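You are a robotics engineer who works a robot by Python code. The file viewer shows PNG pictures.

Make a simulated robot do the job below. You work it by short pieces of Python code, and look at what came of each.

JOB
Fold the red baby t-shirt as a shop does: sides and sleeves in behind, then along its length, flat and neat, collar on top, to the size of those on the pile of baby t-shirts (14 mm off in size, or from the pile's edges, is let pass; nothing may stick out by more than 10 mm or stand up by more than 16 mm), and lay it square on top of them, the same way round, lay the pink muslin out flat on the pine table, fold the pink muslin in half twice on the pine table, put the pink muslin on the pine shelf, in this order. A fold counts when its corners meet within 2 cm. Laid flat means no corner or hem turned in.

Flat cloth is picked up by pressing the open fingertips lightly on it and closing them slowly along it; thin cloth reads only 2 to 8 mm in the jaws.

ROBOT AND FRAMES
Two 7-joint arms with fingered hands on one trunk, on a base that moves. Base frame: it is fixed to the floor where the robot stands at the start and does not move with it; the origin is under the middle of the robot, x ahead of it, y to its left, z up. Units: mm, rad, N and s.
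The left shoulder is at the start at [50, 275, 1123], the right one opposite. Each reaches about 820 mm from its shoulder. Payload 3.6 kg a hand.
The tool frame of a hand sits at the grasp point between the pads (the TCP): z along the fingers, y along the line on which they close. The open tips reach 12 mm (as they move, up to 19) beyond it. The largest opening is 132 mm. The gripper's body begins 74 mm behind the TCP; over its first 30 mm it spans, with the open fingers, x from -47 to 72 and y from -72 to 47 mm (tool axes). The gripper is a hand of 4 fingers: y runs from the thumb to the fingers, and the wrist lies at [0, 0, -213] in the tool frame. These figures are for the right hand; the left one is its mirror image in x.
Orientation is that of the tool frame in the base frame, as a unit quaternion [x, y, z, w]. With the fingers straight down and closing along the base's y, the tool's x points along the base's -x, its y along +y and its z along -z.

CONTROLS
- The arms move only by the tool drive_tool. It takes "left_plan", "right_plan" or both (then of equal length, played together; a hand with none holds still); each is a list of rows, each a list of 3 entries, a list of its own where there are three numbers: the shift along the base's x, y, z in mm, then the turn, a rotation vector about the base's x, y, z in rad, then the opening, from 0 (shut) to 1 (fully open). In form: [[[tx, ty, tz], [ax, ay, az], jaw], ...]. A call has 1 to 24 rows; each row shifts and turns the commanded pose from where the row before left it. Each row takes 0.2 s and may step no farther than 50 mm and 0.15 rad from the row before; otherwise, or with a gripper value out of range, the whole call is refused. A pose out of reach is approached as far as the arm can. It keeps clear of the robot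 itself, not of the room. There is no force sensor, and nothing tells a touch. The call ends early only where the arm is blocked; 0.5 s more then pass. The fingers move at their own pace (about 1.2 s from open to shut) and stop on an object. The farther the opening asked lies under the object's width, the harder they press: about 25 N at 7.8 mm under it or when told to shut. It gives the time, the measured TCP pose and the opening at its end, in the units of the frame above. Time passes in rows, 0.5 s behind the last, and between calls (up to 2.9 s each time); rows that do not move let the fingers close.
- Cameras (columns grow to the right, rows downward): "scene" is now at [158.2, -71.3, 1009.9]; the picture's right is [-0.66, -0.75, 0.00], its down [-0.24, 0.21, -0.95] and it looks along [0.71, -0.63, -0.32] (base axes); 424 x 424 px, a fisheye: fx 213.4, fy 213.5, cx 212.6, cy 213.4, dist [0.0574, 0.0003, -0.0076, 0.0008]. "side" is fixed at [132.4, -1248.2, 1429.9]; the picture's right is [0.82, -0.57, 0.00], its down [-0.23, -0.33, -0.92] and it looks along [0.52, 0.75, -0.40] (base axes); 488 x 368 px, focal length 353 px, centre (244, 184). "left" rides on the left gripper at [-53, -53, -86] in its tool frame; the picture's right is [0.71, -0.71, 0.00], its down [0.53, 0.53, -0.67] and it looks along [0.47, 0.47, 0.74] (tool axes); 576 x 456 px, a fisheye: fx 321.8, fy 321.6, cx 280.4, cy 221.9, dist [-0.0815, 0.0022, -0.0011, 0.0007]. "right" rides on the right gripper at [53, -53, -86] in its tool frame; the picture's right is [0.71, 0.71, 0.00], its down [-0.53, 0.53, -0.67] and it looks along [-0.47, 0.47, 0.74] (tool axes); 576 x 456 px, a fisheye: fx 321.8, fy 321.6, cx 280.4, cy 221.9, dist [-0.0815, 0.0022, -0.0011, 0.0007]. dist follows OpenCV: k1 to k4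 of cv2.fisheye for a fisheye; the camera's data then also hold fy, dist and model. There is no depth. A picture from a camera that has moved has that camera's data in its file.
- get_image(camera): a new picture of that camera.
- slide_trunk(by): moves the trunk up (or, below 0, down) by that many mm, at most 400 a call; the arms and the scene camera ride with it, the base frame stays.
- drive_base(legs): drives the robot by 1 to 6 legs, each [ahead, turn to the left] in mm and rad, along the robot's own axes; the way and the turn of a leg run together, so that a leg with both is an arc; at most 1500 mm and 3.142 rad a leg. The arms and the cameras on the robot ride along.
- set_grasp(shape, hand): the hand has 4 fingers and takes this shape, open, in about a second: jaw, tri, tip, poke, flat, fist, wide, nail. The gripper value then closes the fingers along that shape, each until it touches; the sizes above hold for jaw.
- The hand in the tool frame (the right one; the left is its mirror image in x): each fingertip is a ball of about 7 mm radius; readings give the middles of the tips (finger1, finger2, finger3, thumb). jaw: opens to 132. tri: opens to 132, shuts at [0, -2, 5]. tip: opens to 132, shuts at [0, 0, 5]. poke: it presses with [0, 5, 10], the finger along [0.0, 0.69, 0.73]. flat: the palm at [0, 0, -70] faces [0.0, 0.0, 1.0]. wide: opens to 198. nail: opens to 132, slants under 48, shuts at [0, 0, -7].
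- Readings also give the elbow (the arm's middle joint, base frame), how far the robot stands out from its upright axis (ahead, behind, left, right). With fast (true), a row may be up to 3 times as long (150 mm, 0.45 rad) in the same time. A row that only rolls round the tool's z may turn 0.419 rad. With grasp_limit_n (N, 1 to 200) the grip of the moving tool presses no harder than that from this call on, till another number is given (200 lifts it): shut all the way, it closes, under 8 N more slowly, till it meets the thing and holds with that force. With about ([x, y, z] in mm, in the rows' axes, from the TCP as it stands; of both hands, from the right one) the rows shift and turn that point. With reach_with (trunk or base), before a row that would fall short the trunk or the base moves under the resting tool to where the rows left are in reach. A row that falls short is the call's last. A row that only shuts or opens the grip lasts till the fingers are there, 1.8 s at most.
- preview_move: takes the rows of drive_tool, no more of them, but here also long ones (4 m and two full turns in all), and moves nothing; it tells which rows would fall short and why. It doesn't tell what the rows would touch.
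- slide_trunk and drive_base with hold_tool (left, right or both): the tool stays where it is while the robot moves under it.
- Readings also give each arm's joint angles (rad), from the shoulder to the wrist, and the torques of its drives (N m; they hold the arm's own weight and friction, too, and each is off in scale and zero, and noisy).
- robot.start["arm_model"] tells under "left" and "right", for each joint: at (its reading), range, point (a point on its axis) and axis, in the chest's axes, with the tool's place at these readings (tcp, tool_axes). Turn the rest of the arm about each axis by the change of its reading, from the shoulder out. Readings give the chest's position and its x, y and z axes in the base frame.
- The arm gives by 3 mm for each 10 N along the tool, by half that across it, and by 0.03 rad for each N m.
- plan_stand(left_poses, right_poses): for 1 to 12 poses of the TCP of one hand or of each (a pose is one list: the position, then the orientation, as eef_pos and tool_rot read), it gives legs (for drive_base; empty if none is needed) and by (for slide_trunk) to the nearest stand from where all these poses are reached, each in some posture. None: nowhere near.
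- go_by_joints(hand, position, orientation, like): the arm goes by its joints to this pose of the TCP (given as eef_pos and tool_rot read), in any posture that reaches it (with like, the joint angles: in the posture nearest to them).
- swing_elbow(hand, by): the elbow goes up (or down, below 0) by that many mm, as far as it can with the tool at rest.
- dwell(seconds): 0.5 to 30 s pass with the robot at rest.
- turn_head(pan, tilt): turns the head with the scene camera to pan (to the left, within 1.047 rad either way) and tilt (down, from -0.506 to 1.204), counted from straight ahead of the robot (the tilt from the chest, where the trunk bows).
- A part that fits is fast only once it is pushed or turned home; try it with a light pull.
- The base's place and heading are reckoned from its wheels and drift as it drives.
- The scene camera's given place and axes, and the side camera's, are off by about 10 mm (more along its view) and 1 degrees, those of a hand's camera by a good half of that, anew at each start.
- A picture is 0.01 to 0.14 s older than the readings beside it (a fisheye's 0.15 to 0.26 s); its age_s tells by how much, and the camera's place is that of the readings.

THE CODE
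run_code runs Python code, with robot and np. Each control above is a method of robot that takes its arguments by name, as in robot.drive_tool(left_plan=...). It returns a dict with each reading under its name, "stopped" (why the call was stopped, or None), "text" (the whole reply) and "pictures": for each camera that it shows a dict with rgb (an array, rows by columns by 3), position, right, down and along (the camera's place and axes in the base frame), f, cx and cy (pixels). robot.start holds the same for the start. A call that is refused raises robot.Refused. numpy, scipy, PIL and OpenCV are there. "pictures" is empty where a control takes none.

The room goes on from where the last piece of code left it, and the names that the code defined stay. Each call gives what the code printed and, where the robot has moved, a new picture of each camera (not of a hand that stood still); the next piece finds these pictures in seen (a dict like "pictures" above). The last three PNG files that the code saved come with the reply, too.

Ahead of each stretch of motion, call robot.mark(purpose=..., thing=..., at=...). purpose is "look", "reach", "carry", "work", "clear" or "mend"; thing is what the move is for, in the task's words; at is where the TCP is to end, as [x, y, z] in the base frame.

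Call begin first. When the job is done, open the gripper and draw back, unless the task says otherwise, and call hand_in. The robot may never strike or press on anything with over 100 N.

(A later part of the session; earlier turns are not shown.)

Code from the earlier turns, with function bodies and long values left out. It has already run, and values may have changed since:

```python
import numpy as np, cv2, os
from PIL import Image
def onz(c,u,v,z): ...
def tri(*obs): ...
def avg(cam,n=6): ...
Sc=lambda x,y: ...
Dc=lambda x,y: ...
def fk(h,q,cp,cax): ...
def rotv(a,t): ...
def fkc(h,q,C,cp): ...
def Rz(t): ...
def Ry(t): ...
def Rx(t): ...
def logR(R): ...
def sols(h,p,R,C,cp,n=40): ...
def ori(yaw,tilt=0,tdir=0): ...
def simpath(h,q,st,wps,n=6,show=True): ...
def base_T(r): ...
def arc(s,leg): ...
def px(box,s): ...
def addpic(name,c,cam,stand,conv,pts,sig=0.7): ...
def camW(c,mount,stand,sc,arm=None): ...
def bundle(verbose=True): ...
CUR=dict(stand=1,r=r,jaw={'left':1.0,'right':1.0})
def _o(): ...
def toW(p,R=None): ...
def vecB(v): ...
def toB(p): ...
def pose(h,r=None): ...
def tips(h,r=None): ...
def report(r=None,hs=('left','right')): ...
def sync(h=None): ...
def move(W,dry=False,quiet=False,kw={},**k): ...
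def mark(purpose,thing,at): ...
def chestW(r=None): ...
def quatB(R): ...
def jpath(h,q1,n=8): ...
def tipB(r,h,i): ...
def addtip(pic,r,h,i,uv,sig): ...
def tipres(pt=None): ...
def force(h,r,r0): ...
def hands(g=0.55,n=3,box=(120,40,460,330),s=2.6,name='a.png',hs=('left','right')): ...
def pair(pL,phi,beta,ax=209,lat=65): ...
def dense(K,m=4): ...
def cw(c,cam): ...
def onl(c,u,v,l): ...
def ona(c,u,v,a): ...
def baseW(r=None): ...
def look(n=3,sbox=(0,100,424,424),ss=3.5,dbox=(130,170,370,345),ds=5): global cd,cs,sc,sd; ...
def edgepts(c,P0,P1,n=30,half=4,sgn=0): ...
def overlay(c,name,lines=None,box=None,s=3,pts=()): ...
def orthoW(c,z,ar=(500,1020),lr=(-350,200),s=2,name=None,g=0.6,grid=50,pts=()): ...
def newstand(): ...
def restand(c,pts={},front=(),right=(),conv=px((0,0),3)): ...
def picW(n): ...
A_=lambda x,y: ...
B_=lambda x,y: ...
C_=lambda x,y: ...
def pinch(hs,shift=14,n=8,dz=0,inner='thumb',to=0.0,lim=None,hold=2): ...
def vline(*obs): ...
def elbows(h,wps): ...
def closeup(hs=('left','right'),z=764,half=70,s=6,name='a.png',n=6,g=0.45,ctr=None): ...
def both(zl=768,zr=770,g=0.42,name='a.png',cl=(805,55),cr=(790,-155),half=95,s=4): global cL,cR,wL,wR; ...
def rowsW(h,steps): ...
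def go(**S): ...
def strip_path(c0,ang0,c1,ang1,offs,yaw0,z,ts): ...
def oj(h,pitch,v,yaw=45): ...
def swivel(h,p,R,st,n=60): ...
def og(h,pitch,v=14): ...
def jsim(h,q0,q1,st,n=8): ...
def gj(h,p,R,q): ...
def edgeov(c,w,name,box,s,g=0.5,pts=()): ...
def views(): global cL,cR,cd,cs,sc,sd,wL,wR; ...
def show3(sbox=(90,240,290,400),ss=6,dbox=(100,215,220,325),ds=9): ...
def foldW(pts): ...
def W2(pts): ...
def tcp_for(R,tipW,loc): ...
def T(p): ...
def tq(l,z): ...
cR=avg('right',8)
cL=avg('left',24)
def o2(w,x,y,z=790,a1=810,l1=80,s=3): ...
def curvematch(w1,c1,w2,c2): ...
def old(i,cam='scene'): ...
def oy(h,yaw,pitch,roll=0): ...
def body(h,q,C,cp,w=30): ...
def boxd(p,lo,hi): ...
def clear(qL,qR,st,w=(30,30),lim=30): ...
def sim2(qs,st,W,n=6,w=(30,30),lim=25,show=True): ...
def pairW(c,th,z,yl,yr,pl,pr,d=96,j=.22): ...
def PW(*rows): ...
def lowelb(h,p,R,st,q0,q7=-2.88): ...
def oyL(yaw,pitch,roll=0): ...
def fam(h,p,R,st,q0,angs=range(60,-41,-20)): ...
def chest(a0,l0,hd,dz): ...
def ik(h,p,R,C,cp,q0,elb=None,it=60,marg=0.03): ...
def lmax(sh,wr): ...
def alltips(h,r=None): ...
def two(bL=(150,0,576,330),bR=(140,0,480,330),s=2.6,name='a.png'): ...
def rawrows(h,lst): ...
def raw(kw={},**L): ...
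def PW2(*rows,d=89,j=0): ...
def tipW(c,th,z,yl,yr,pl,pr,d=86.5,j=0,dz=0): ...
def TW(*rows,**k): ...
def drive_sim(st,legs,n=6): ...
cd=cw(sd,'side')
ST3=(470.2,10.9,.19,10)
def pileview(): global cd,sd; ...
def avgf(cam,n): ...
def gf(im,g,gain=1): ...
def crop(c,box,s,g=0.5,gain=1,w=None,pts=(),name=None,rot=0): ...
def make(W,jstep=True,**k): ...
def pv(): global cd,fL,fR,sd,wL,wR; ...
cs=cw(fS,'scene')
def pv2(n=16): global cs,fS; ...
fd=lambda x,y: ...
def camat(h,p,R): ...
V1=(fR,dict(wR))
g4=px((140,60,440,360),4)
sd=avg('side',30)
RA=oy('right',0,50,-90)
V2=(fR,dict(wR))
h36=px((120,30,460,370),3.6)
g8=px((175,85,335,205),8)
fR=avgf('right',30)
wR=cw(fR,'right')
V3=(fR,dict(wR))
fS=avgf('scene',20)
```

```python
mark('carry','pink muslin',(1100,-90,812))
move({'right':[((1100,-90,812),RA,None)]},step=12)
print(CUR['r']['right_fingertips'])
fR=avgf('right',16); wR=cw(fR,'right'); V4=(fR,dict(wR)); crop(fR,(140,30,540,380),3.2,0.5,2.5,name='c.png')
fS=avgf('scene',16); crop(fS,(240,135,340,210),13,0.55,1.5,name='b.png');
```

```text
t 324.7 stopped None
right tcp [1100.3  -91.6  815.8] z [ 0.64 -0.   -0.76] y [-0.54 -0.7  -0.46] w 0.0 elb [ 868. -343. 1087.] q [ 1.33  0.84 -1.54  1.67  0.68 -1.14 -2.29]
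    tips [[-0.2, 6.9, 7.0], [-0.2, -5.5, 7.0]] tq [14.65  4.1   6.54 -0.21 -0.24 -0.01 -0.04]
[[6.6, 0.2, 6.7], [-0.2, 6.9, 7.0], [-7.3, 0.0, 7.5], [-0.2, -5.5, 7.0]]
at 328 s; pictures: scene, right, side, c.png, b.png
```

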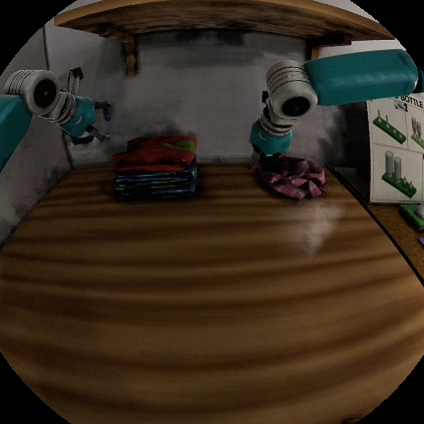

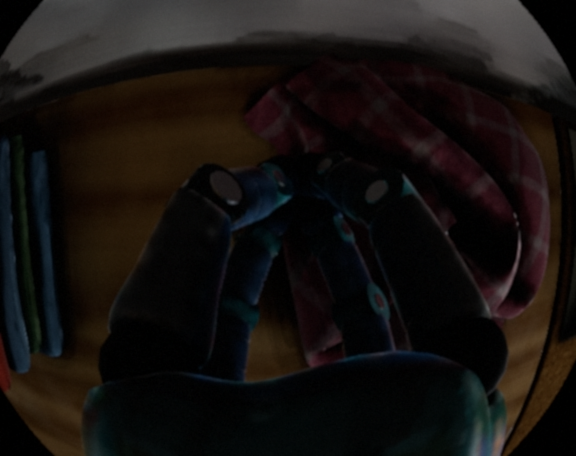

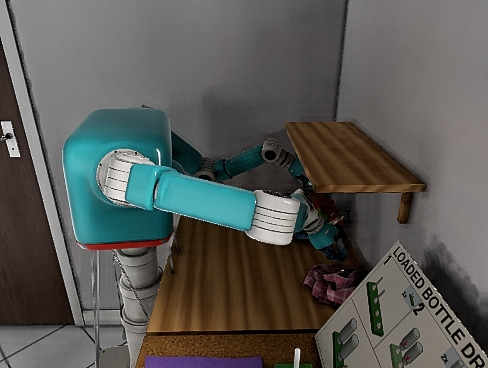

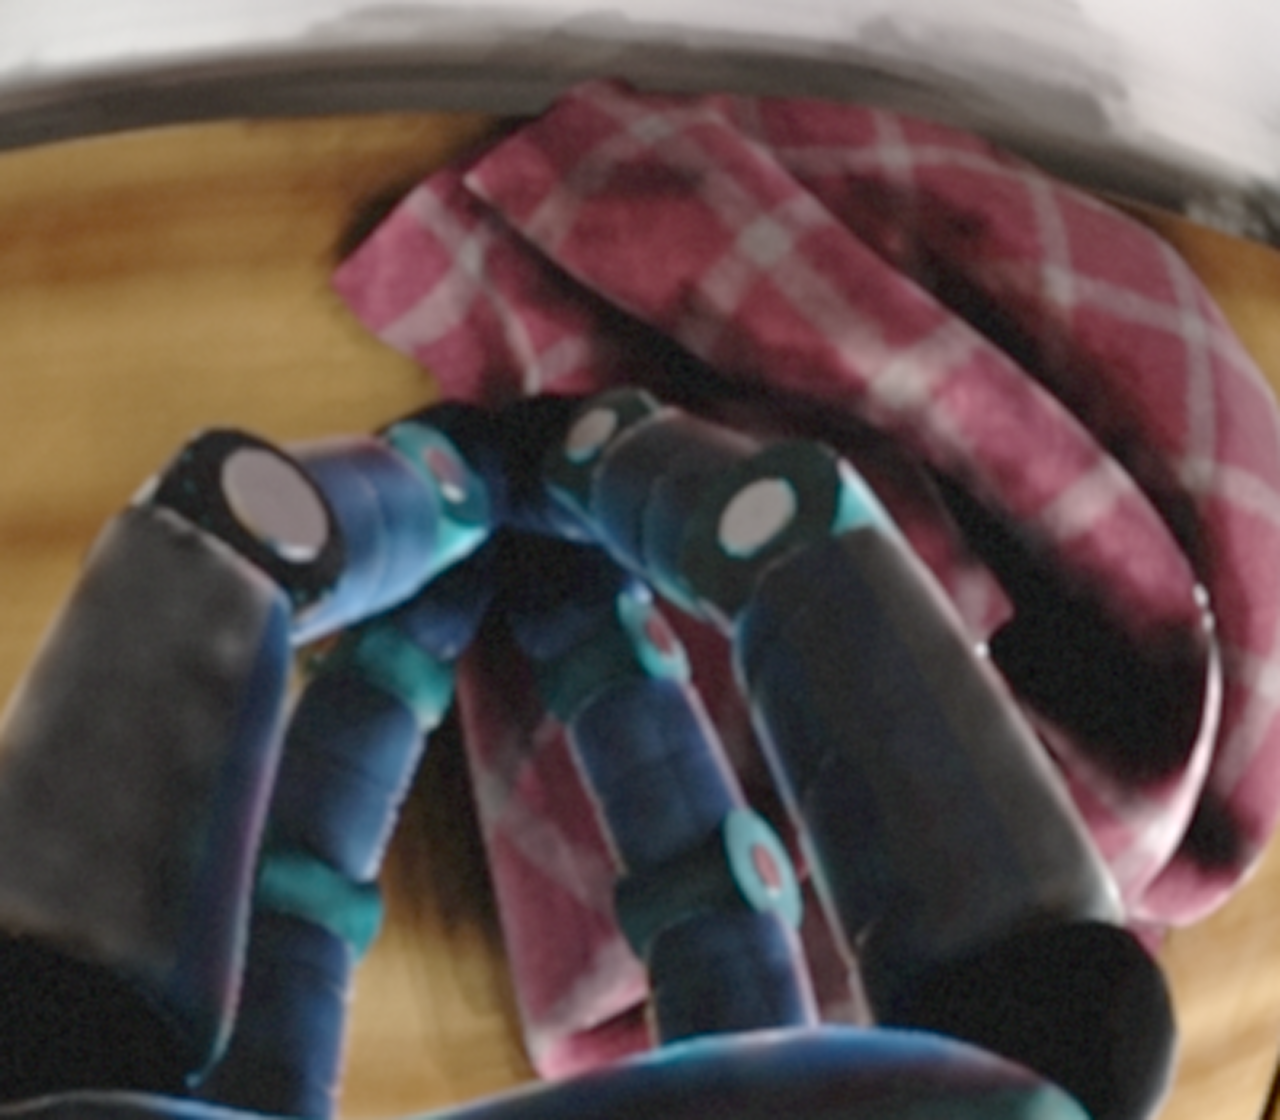

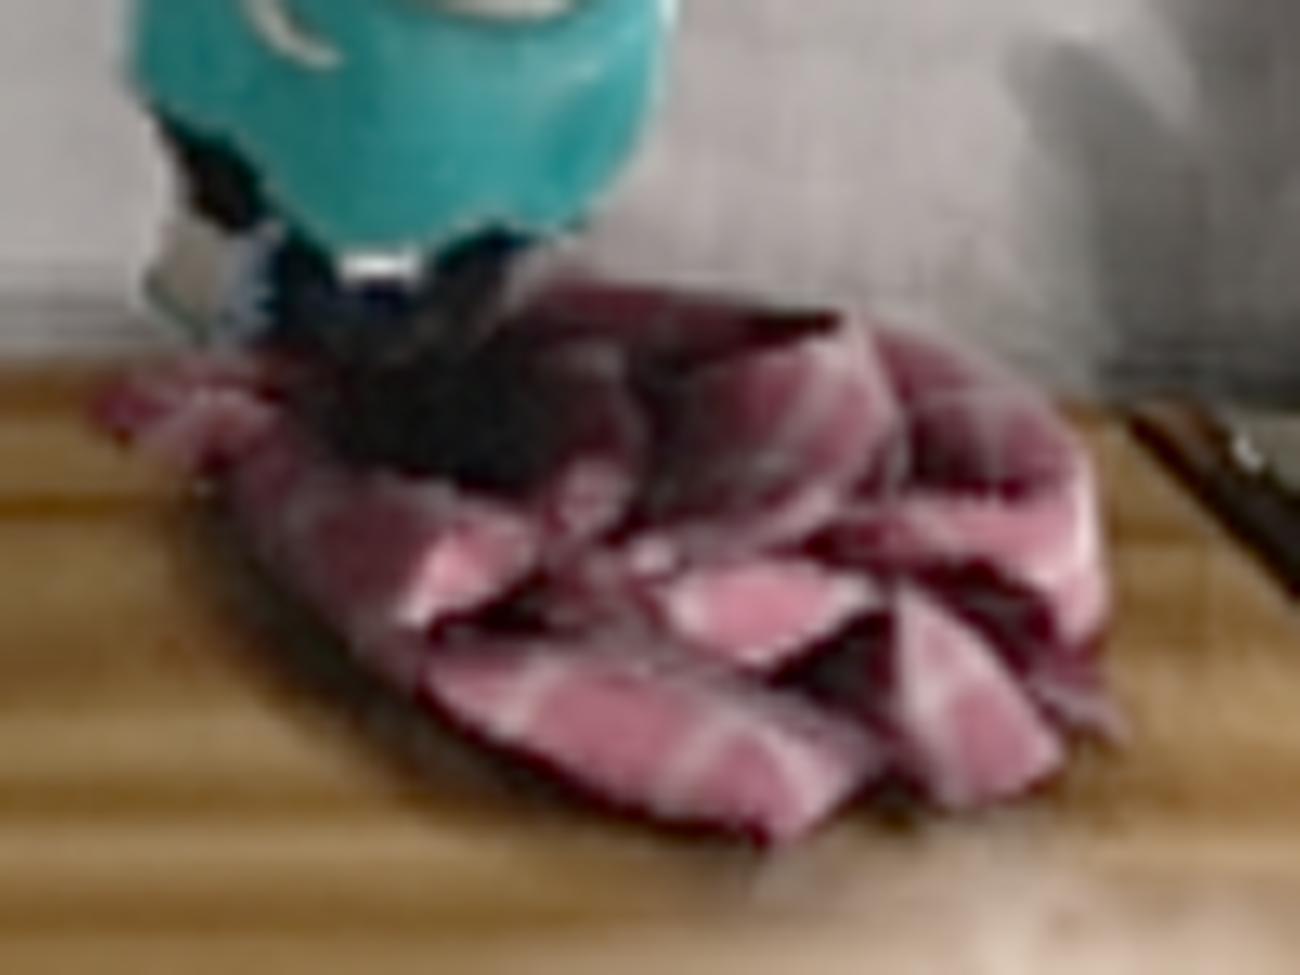

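```python
mark('mend','pink muslin',(1100,-80,818))
raw(right=[((1100,-80,818),RA,.5)])
fR=avgf('right',20); wR=cw(fR,'right'); V5=(fR,dict(wR)); crop(fR,(180,40,460,400),3.4,0.5,2,name='c.png')
fS=avgf('scene',20); crop(fS,(240,135,340,210),13,0.55,1.5,name='b.png')
k32=px((140,30,540,380),3.2); k36=px((140,30,440,380),3.6); s13=px((240,135,340,210),13)
print('A',tri((V3[1],*k36(450,280)),(V4[1],*k32(465,180))))
print('cross',tri((V3[1],*k36(732,202)),(V4[1],*k32(652,128))),tri((V3[1],*k36(908,392)),(V4[1],*k32(768,243))))
print('C',tri((V4[1],*k32(333,280)),(cs,*s13(92,410))))
```

```text
t 328.6 stopped None
right tcp [1100.2  -82.2  821.3] z [ 0.64 -0.   -0.77] y [-0.54 -0.71 -0.45] w 42.6 elb [ 870. -336. 1089.] q [ 1.34  0.82 -1.54  1.66  0.7  -1.16 -2.29]
    tips [[-0.2, 28.0, 6.1], [0.1, -33.5, 6.1]] tq [14.32  4.18  6.44 -0.03 -0.38  0.07 -0.01]
A (array([1166.07,  -88.68,  758.41]), [0.3, 0.3])
cross (array([1174.55, -121.81,  766.61]), [0.8, 0.8]) (array([1144.21, -132.14,  793.43]), [0.8, 0.8])
C (array([1144.87,  -68.94,  763.11]), [2.6, 2.6])
at 329 s; pictures: scene, right, side, c.png, b.png
```

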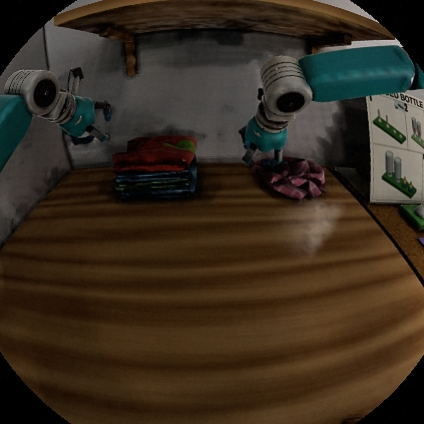

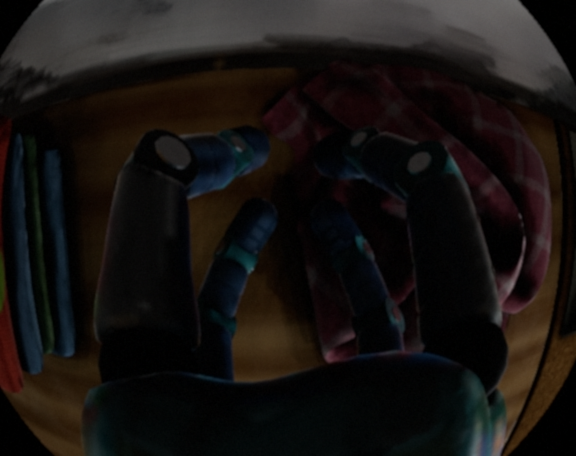

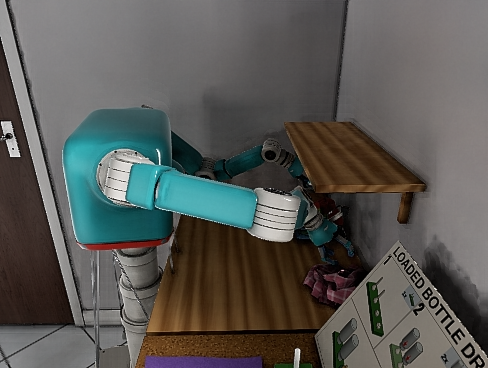

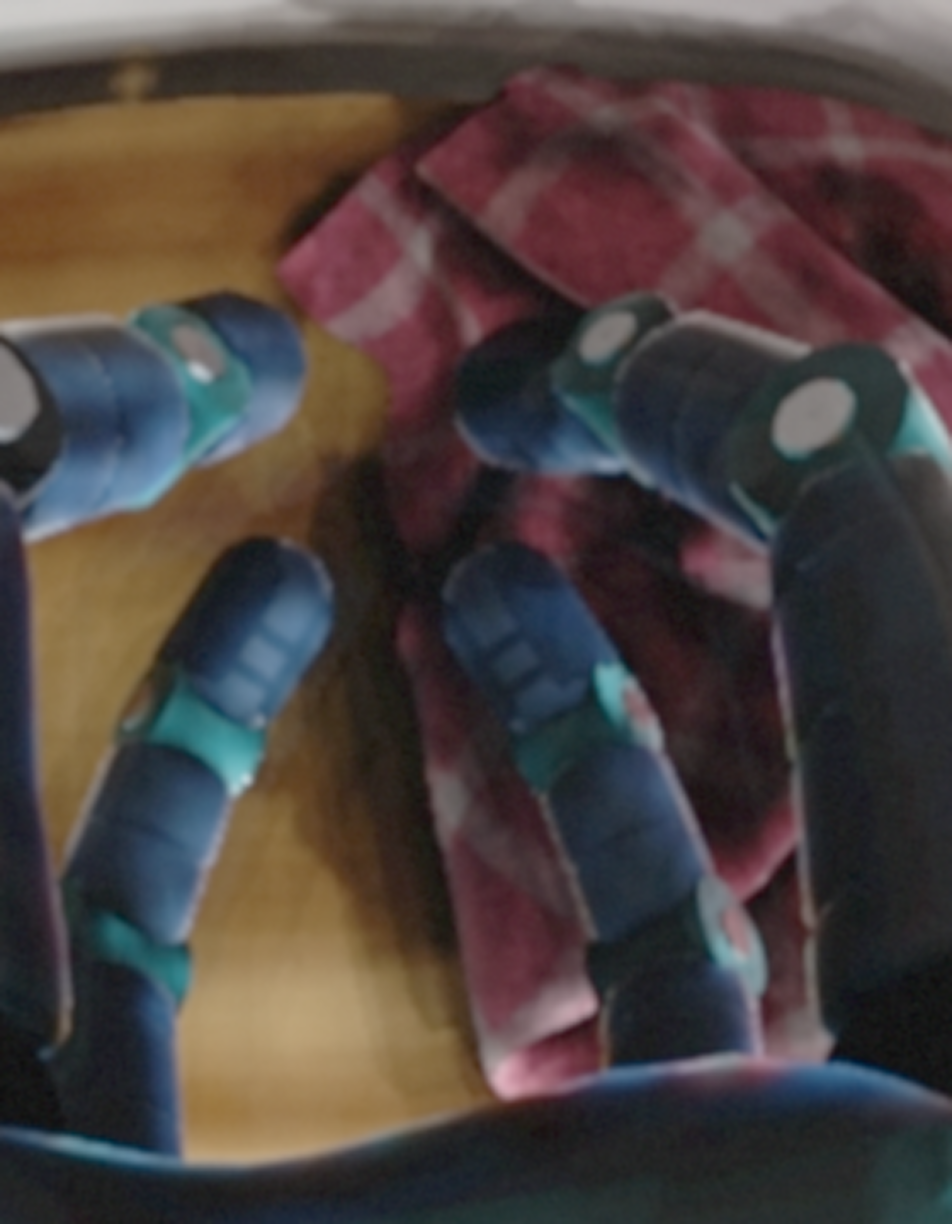

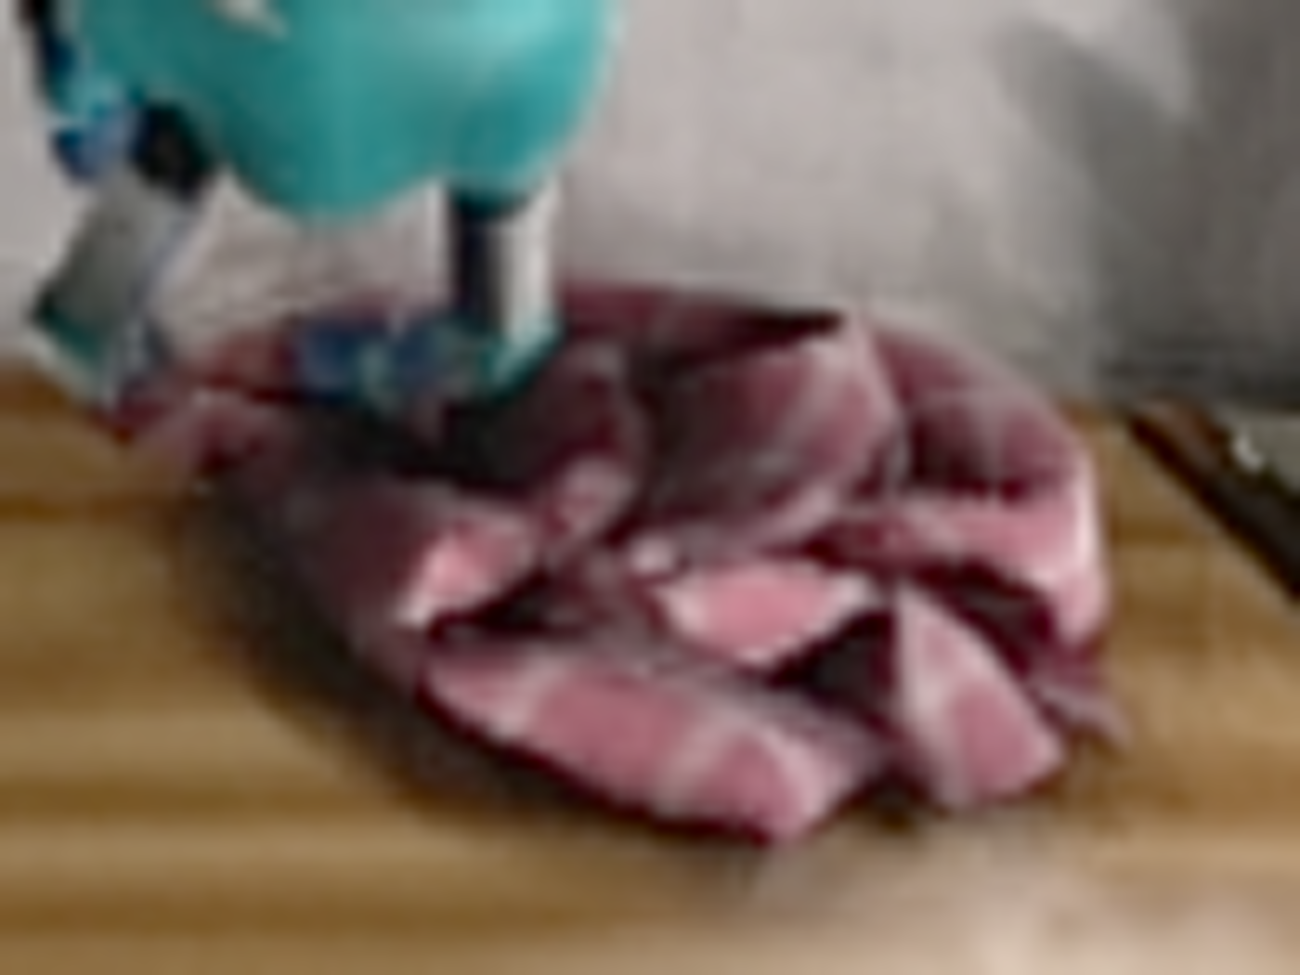

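```python
mark('reach','pink muslin',(1010,-150,860))
move({'right':[((1075,-100,850),oy('right',0,46,-90),.6),((1015,-155,862),oy('right',0,42,-90),None)]},step=35)
fR=avgf('right',20); wR=cw(fR,'right'); V6=(fR,dict(wR)); crop(fR,(150,10,450,340),3.8,0.55,1.3,name='c.png')
fS=avgf('scene',20); crop(fS,(240,135,340,210),13,0.55,1.5,name='b.png');
```

```text
t 330.1 stopped None
right tcp [1015.2 -156.4  866. ] z [ 0.74 -0.   -0.67] y [-0.48 -0.7  -0.53] w 78.6 elb [ 831. -424. 1115.] q [ 1.29  1.13 -1.56  2.21  0.45 -1.35 -2.08]
    tips [[0.1, 46.0, 5.1], [0.2, -46.0, 4.5]] tq [10.87  3.5   5.92 -0.28 -0.42 -0.06 -0.02]
at 330 s; pictures: scene, right, side, c.png, b.png
```

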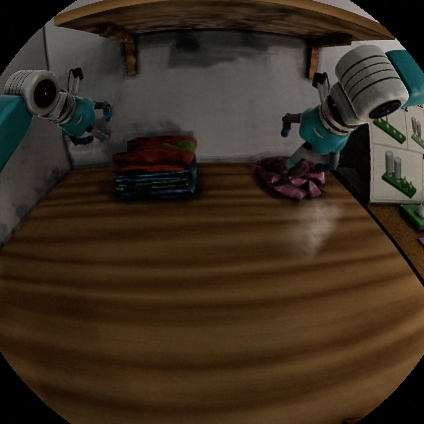

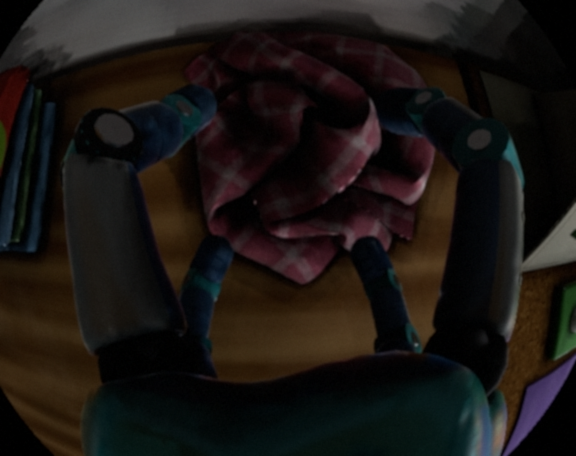

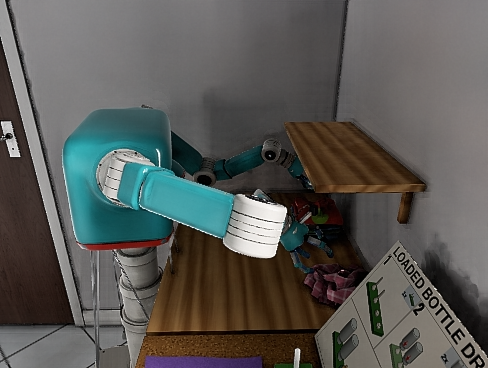

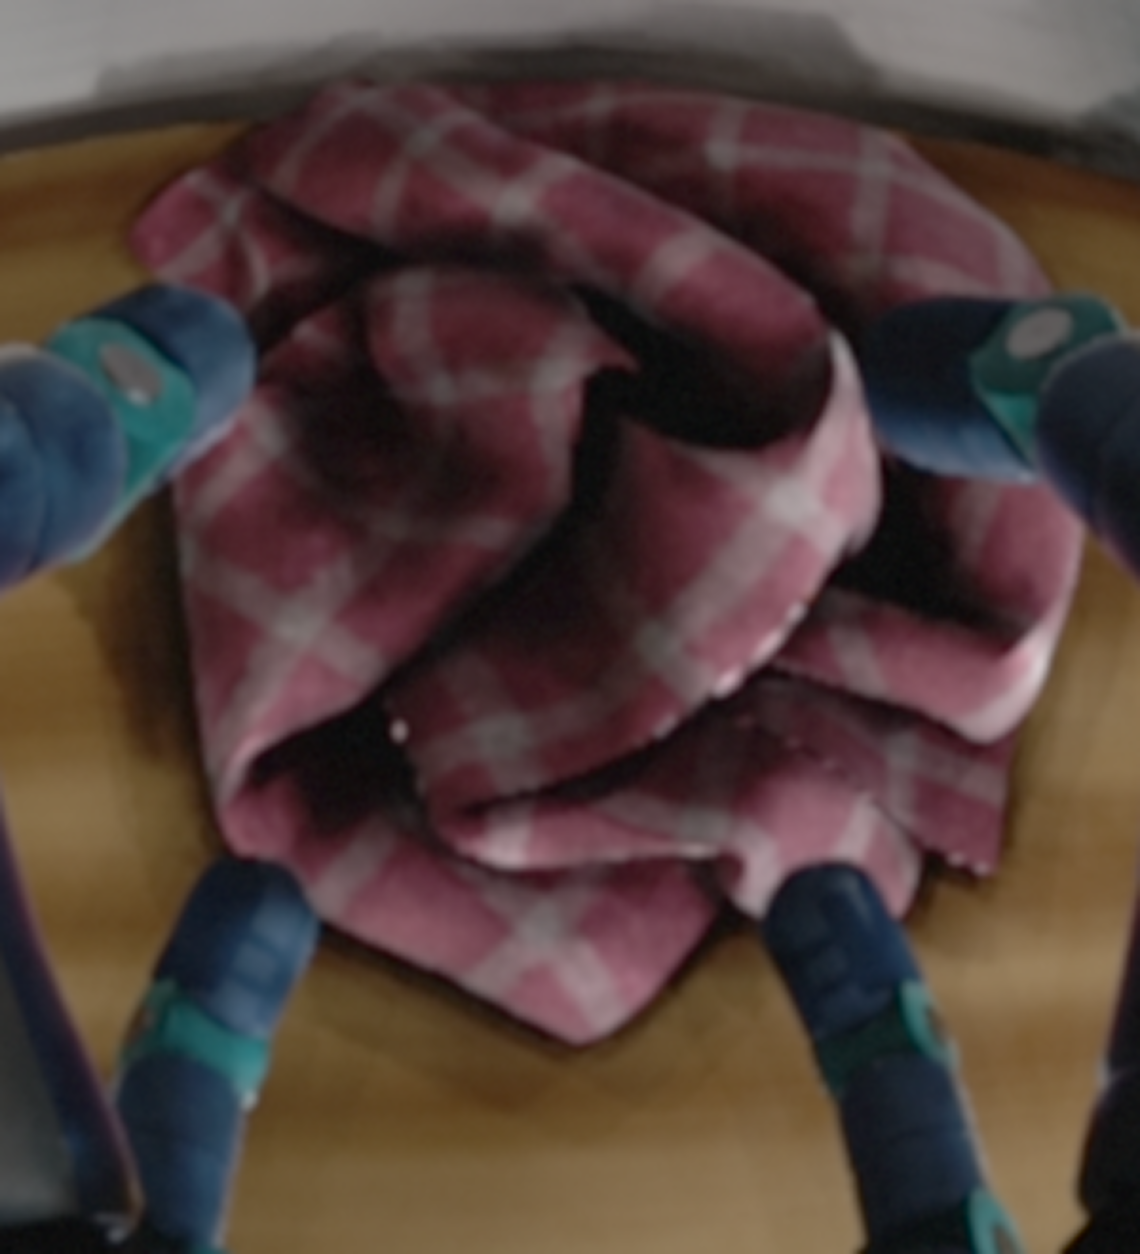

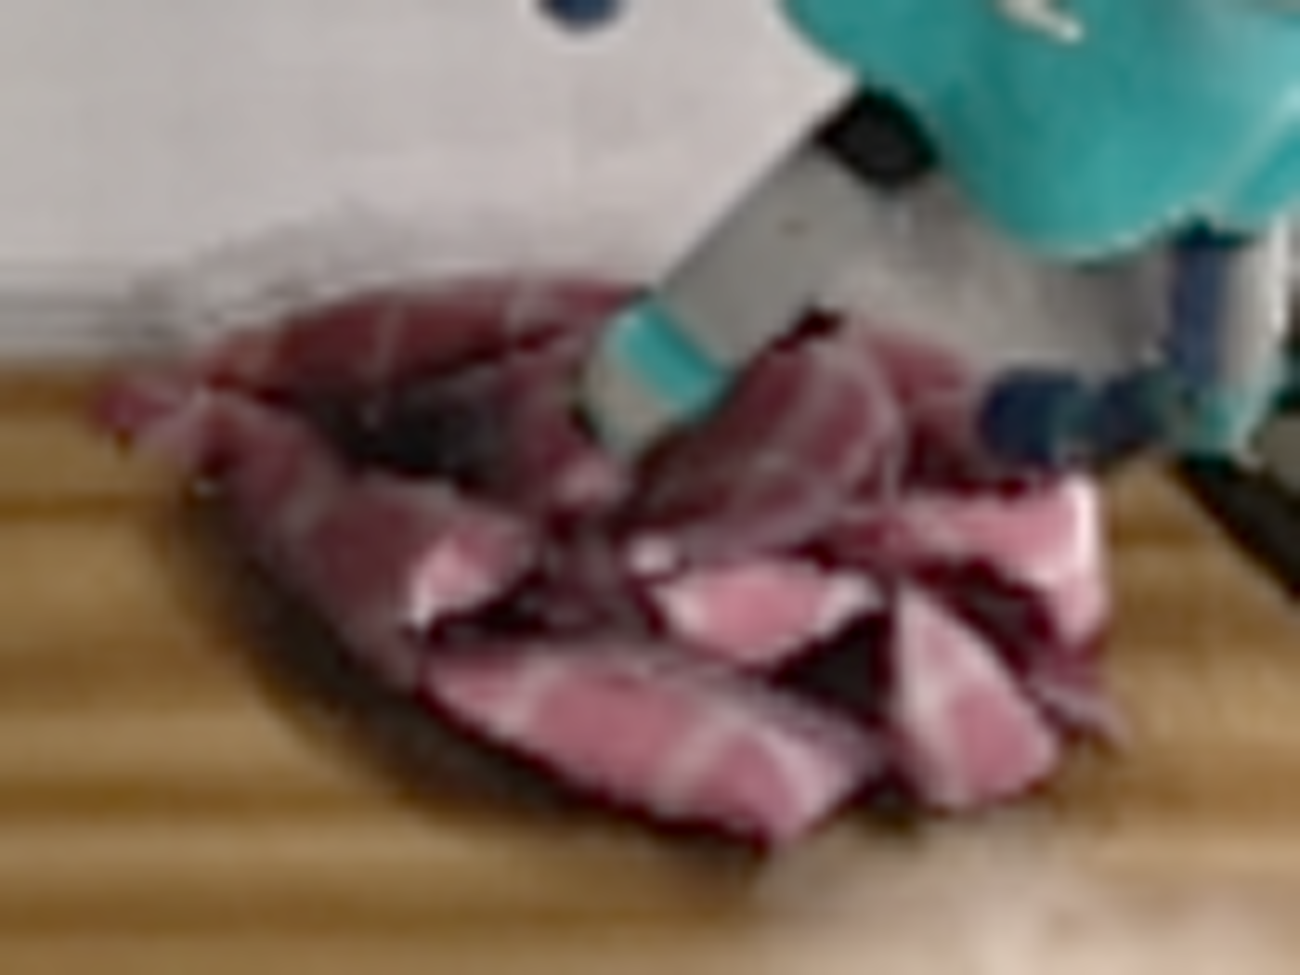

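```python
m38=px((150,10,450,340),3.8)
for nm,r_,s_ in [('spark',(398,730),(650,555)),('cusp',(465,815),(660,600)),('hemlow',(520,862),(745,662)),('hemR',(720,858),(880,595)),('D',(990,875),(1118,735)),('G',(585,1045),(780,845)),('U',(832,330),(850,320)),('lobeR',(985,740),(1080,640)),('tent',(870,800),(900,590))]:
    print(nm,tri((wR,*m38(*r_)),(cs,*s13(*s_))))
for nm,r_,r1 in [('cross1',(505,740),(582,828)),('cross2',(660,645),(738,775)),('cross3',(712,825),(790,838)),('Gcross',(545,930),(615,920))]:
    print(nm,tri((wR,*m38(*r_)),(V1[1],*g4(*r1))),[onz(wR,*m38(*r_),z).round() for z in (775,790)])
print(onz(wR,*m38(720,690),800),onz(wR,*m38(600,765),792))
```

```text
spark (array([1023.44, -140.24,  796.44]), [4.0, 4.0])
cusp (array([1013.83, -145.3 ,  791.2 ]), [1.4, 1.4])
hemlow (array([1005.83, -156.14,  785.31]), [1.3, 1.3])
hemR (array([1006.99, -182.14,  797.44]), [2.4, 2.4])
D (array([1005.12, -235.5 ,  773.81]), [3.3, 3.3])
G (array([ 977.91, -162.54,  766.94]), [4.2, 4.2])
U (array([1086.67, -203.4 ,  813.07]), [0.4, 0.4])
lobeR (array([1027.74, -235.02,  779.42]), [1.6, 1.6])
tent (array([1018.5 , -200.17,  793.06]), [9.8, 9.8])
cross1 (array([1019.55, -150.07,  820.49]), [2.4, 2.4]) [array([1027., -153.,  775.]), array([1025., -153.,  790.])]
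cross2 (array([1025.78, -167.83,  846.74]), [1.4, 1.4]) [array([1044., -179.,  775.]), array([1040., -177.,  790.])]
cross3 (array([1017.15, -194.92,  729.5 ]), [0.7, 0.7]) [array([1013., -187.,  775.]), array([1012., -185.,  790.])]
Gcross (array([ 996.53, -160.85,  680.03]), [2.3, 2.3]) [array([ 996., -159.,  775.]), array([ 996., -159.,  790.])]
[1030.83 -184.64  800.  ] [1020.71 -167.13  792.  ]
at 330 s; pictures: none, as the robot has not moved
```

```python
RB=oy('right',8,62,-90)
qs={h:np.array(CUR['r'][h+'_joint angles']) for h in ('left','right')}
sim2(qs,ST3,{'right':[((1018,-162,825),RB,.42),((1018,-162,786),RB,.42)]},n=8,lim=35)
mark('reach','pink muslin',(1018,-162,778))
move({'right':[((1018,-162,825),RB,.42),((1018,-162,786),RB,None)]},step=20,quiet=True)
raw(right=[((1018,-162,783),RB,.32),((1018,-162,781),RB,.22),((1018,-162,779),RB,.12),((1018,-162,778),RB,0),((1018,-162,778),RB,0),((1018,-162,778),RB,0)])
print(CUR['r']['right_fingertips'])
```

```text
r [1018. -162.  825.] err 0 elb [ 829. -426. 1130.] wr [ 918. -176. 1015.] [ 1.35  1.14 -1.6   2.    0.92 -1.05 -2.48]
      {'Lup-wallL': 30, 'Rfore-shelf': 34}
r [1018. -162.  786.] err 0 elb [ 833. -420. 1107.] wr [ 918. -176.  976.] [ 1.28  1.09 -1.62  1.94  0.83 -1.01 -2.45]
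      {'Lup-wallL': 30, 'Rfing-table': 3}
t 333.4 stopped None
right tcp [1018.  -163.   781.9] z [ 0.47  0.06 -0.88] y [-0.52 -0.79 -0.33] w 22.8 elb [ 834. -419. 1104.] q [ 1.27  1.1  -1.61  1.95  0.81 -1.01 -2.44]
    tips [[0.8, 9.4, 0.5], [0.1, -11.0, 1.6]] tq [11.61  5.41  5.75  0.09 -0.21  0.13 -0.02]
[[10.0, -0.2, 1.3], [0.8, 9.4, 0.5], [-6.2, 0.3, 0.4], [0.1, -11.0, 1.6]]
at 333 s; pictures: scene, right, side
```

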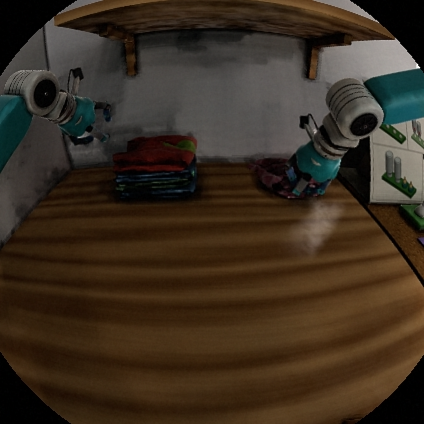

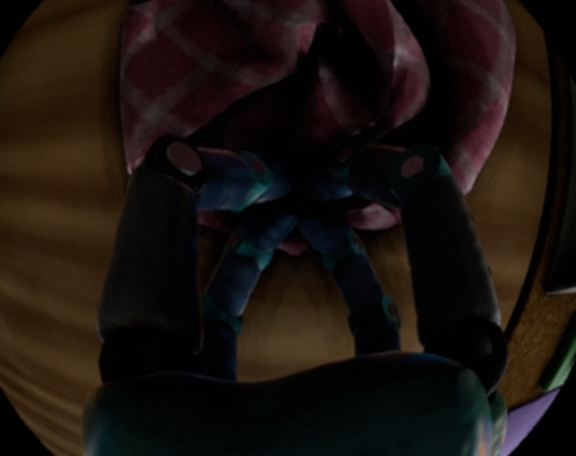

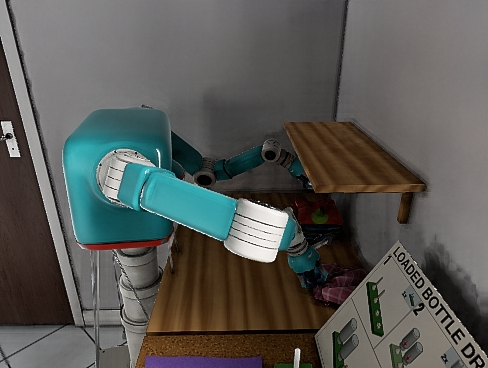

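```python
qs={h:np.array(CUR['r'][h+'_joint angles']) for h in ('left','right')}
WR=[((1005,-155,805),RB,None),((935,-70,850),oy('right',15,55,-90),None)]
WL=[((1085,275,898),oy('left',-2,32),None),((1060,262,908),oy('left',-3,33),None)]
sim2(qs,ST3,{'right':WR,'left':WL},n=8,lim=30)
mark('carry','pink muslin',(935,-70,850))
move({'right':WR,'left':WL},step=25)
print(CUR['r']['right_fingertips'])
```

```text
r [1005. -155.  805.] err 0 elb [ 832. -422. 1116.] wr [ 905. -169.  995.] [ 1.3   1.11 -1.6   2.02  0.85 -1.06 -2.42]
l [1085.  275.  898.] err 0 elb [657. 366. 884.] wr [ 903.  281. 1012.] [ 0.69  0.21 -0.29  1.61  0.15 -1.15  2.68]
      {'Rfing-table': 14}
r [935. -70. 850.] err 0 elb [ 857. -375. 1114.] wr [ 816. -102. 1026.] [ 1.37  0.95 -1.57  2.27  0.69 -1.33 -2.2 ]
l [1060.  262.  908.] err 0 elb [649. 366. 877.] wr [ 880.  272. 1025.] [ 0.66  0.21 -0.3   1.73  0.15 -1.25  2.69]
      {}
t 335.4 stopped None
right tcp [935.3 -71.9 854.3] z [ 0.55  0.14 -0.82] y [-0.39 -0.83 -0.4 ] w 15.0 elb [ 858. -376. 1117.] q [ 1.38  0.97 -1.56  2.29  0.7  -1.35 -2.19]
    tips [[-0.3, 9.1, 1.4], [-0.6, -10.5, 3.0]] tq [11.45  3.75  6.23  0.62 -0.26  0.09 -0.09]
left tcp [1060.4  262.   906.9] z [ 0.83 -0.05 -0.55] y [-0.35  0.73 -0.59] w 46.5 elb [650. 350. 873.] q [ 0.66  0.15 -0.25  1.72  0.12 -1.27  2.62]
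    tips [[-0.3, 29.6, 4.3], [-0.2, -29.9, 5.2]] tq [11.67  1.09  1.79  3.68 -0.13  0.5   0.02]
[[10.3, 0.3, 2.7], [-0.3, 9.1, 1.4], [-6.4, -0.8, 1.6], [-0.6, -10.5, 3.0]]
at 335 s; pictures: scene, right, left, side
```

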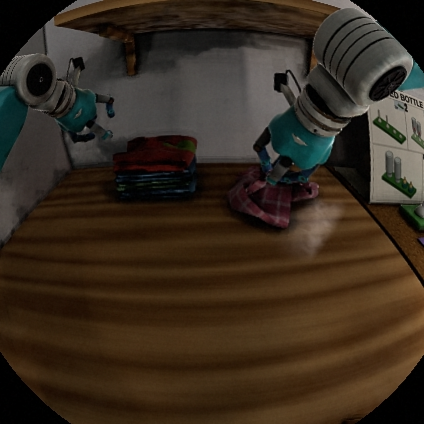

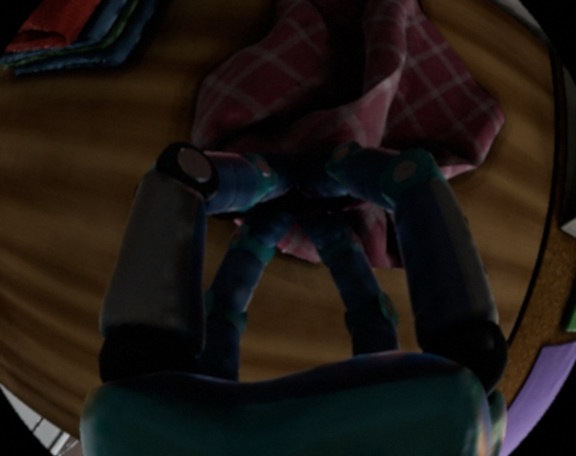

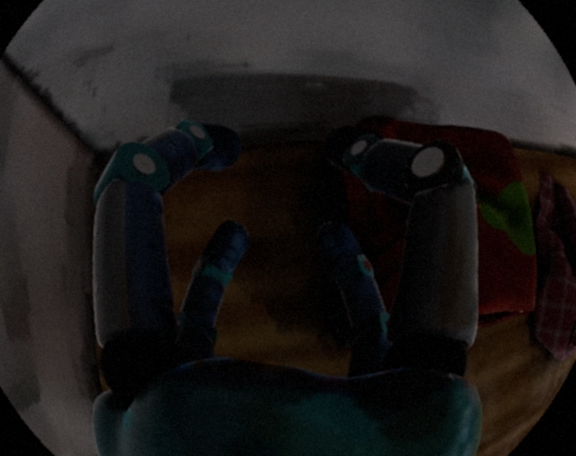

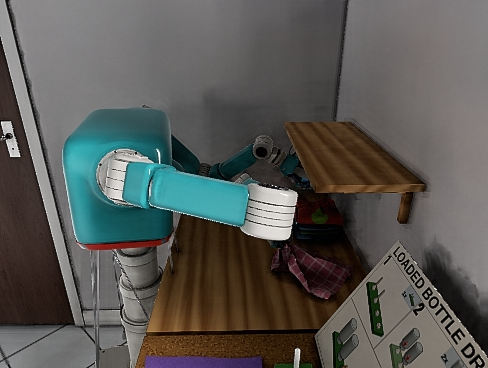

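```python
qs={h:np.array(CUR['r'][h+'_joint angles']) for h in ('left','right')}
for st in drive_sim(ST3,[[-165,-.19]],5): print(np.round(st,2),clear(qs['left'],qs['right'],np.array(st),(46,10),30),fkc('left',qs['left'],*chest(*st))[0].round(),fkc('right',qs['right'],*chest(*st))[0].round())
mark('carry','pink muslin',(747,-174,854))
r=robot.drive_base(legs=[[-165,-.19]]); CUR['r']=r; sync(); report(r); print(baseW())
sc=avg('scene',6); cs=cw(sc,'scene'); overlay(cs,'b.png')
```

```text
[437.68   5.28   0.15  10.  ] {'Lcam-brL': 26} [1039.  229.  917.] [901. -98. 860.]
[404.97   0.91   0.11  10.  ] {'Lcam-brL': 19} [1015.  201.  917.] [ 864. -120.  860.]
[372.12  -2.22   0.08  10.  ] {} [989. 175. 917.] [ 826. -141.  860.]
[339.18  -4.1    0.04  10.  ] {} [962. 149. 917.] [ 788. -160.  860.]
[306.18  -4.73  -0.    10.  ] {} [935. 125. 917.] [ 748. -177.  860.]
t 337.4 stopped None
left tcp [933.  135.3 906.5] z [ 0.81 -0.2  -0.55] y [-0.21  0.78 -0.59] w 46.5 elb [546. 300. 873.] q [ 0.66  0.15 -0.25  1.72  0.12 -1.27  2.62]
    tips [[-0.3, 29.6, 4.3], [-0.2, -29.9, 5.2]] tq [11.92  0.32  1.73  3.92 -0.14  0.46  0.04]
right tcp [ 747.2 -168.9  853.7] z [ 0.57  0.03 -0.82] y [-0.53 -0.74 -0.4 ] w 13.2 elb [ 613. -452. 1116.] q [ 1.38  0.97 -1.56  2.29  0.69 -1.35 -2.19]
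    tips [[0.4, 8.2, 3.5], [-0.3, -10.1, 3.7]] tq [11.82  3.83  5.93  0.75 -0.26 -0.1  -0.08]
[304.76   5.11   0.  ]
at 338 s; pictures: scene, right, left, side, b.png
```

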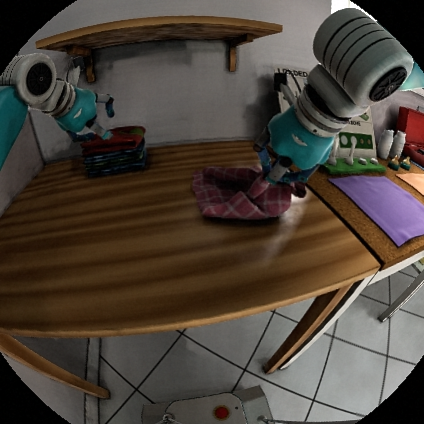

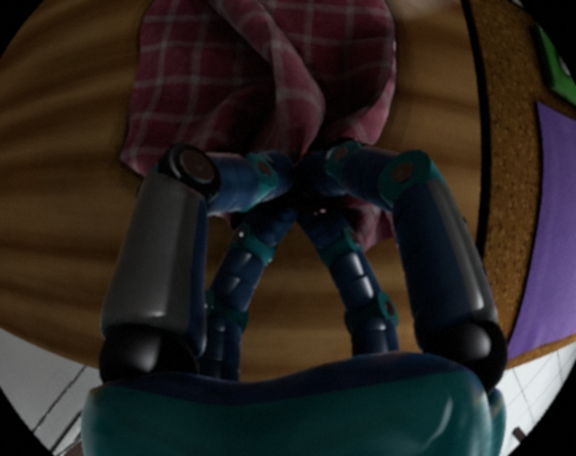

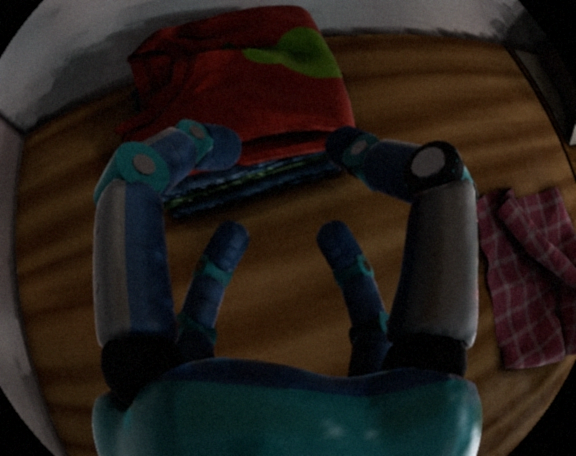

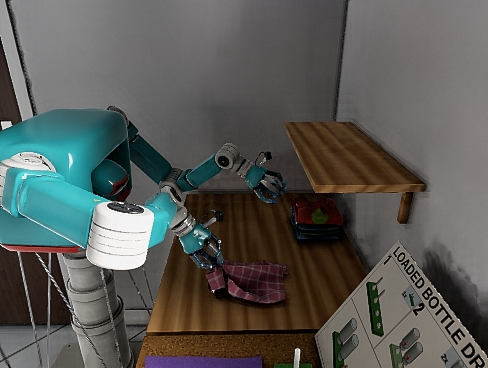

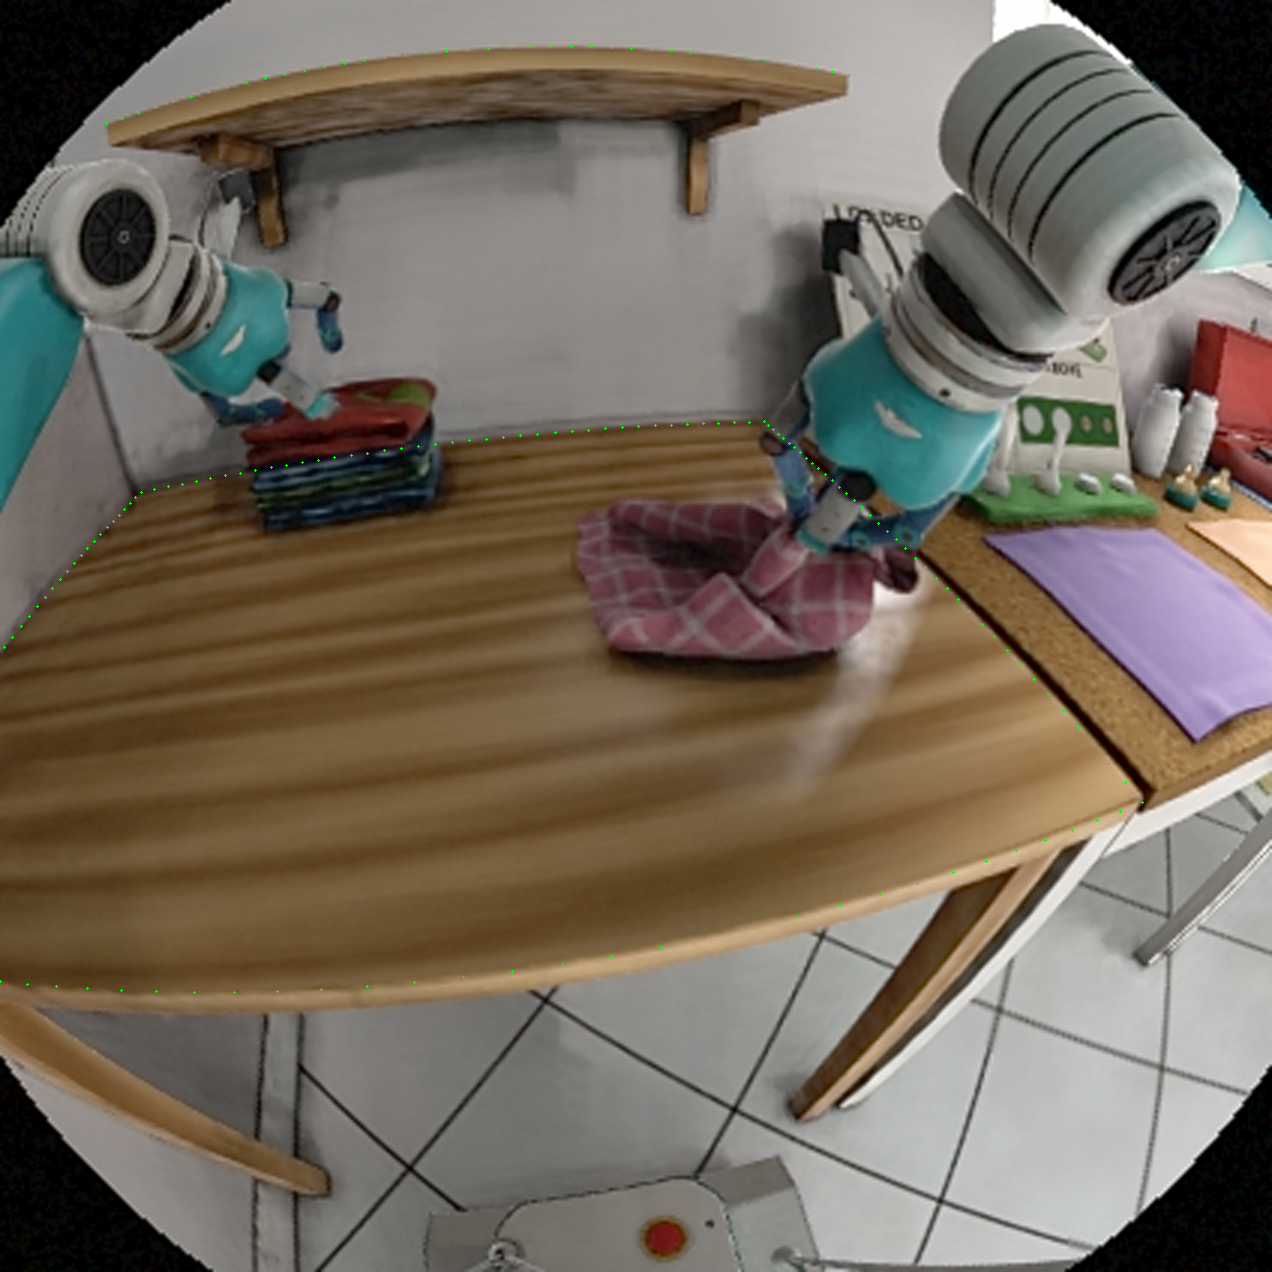

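```python
print(chestW()[1],chest(*baseW(),0)[1])
views()
crop(cL,(440,150,576,400),4.5,0.5,1.5,name='a.png')
a=crop(sc,(180,145,320,235),9,0.6,1.1); b=edgeov(sd,cd,None,(185,240,305,315),10.5,0.6); Image.fromarray(np.vstack([a,b])).save('b.png')
crop(cR,(90,0,440,280),3.5,0.55,1.2,name='c.png');
```

```text
[ 315.28    2.53 1109.  ] [ 311.76    5.14 1098.  ]
at 338 s; pictures: a.png, b.png, c.png
```

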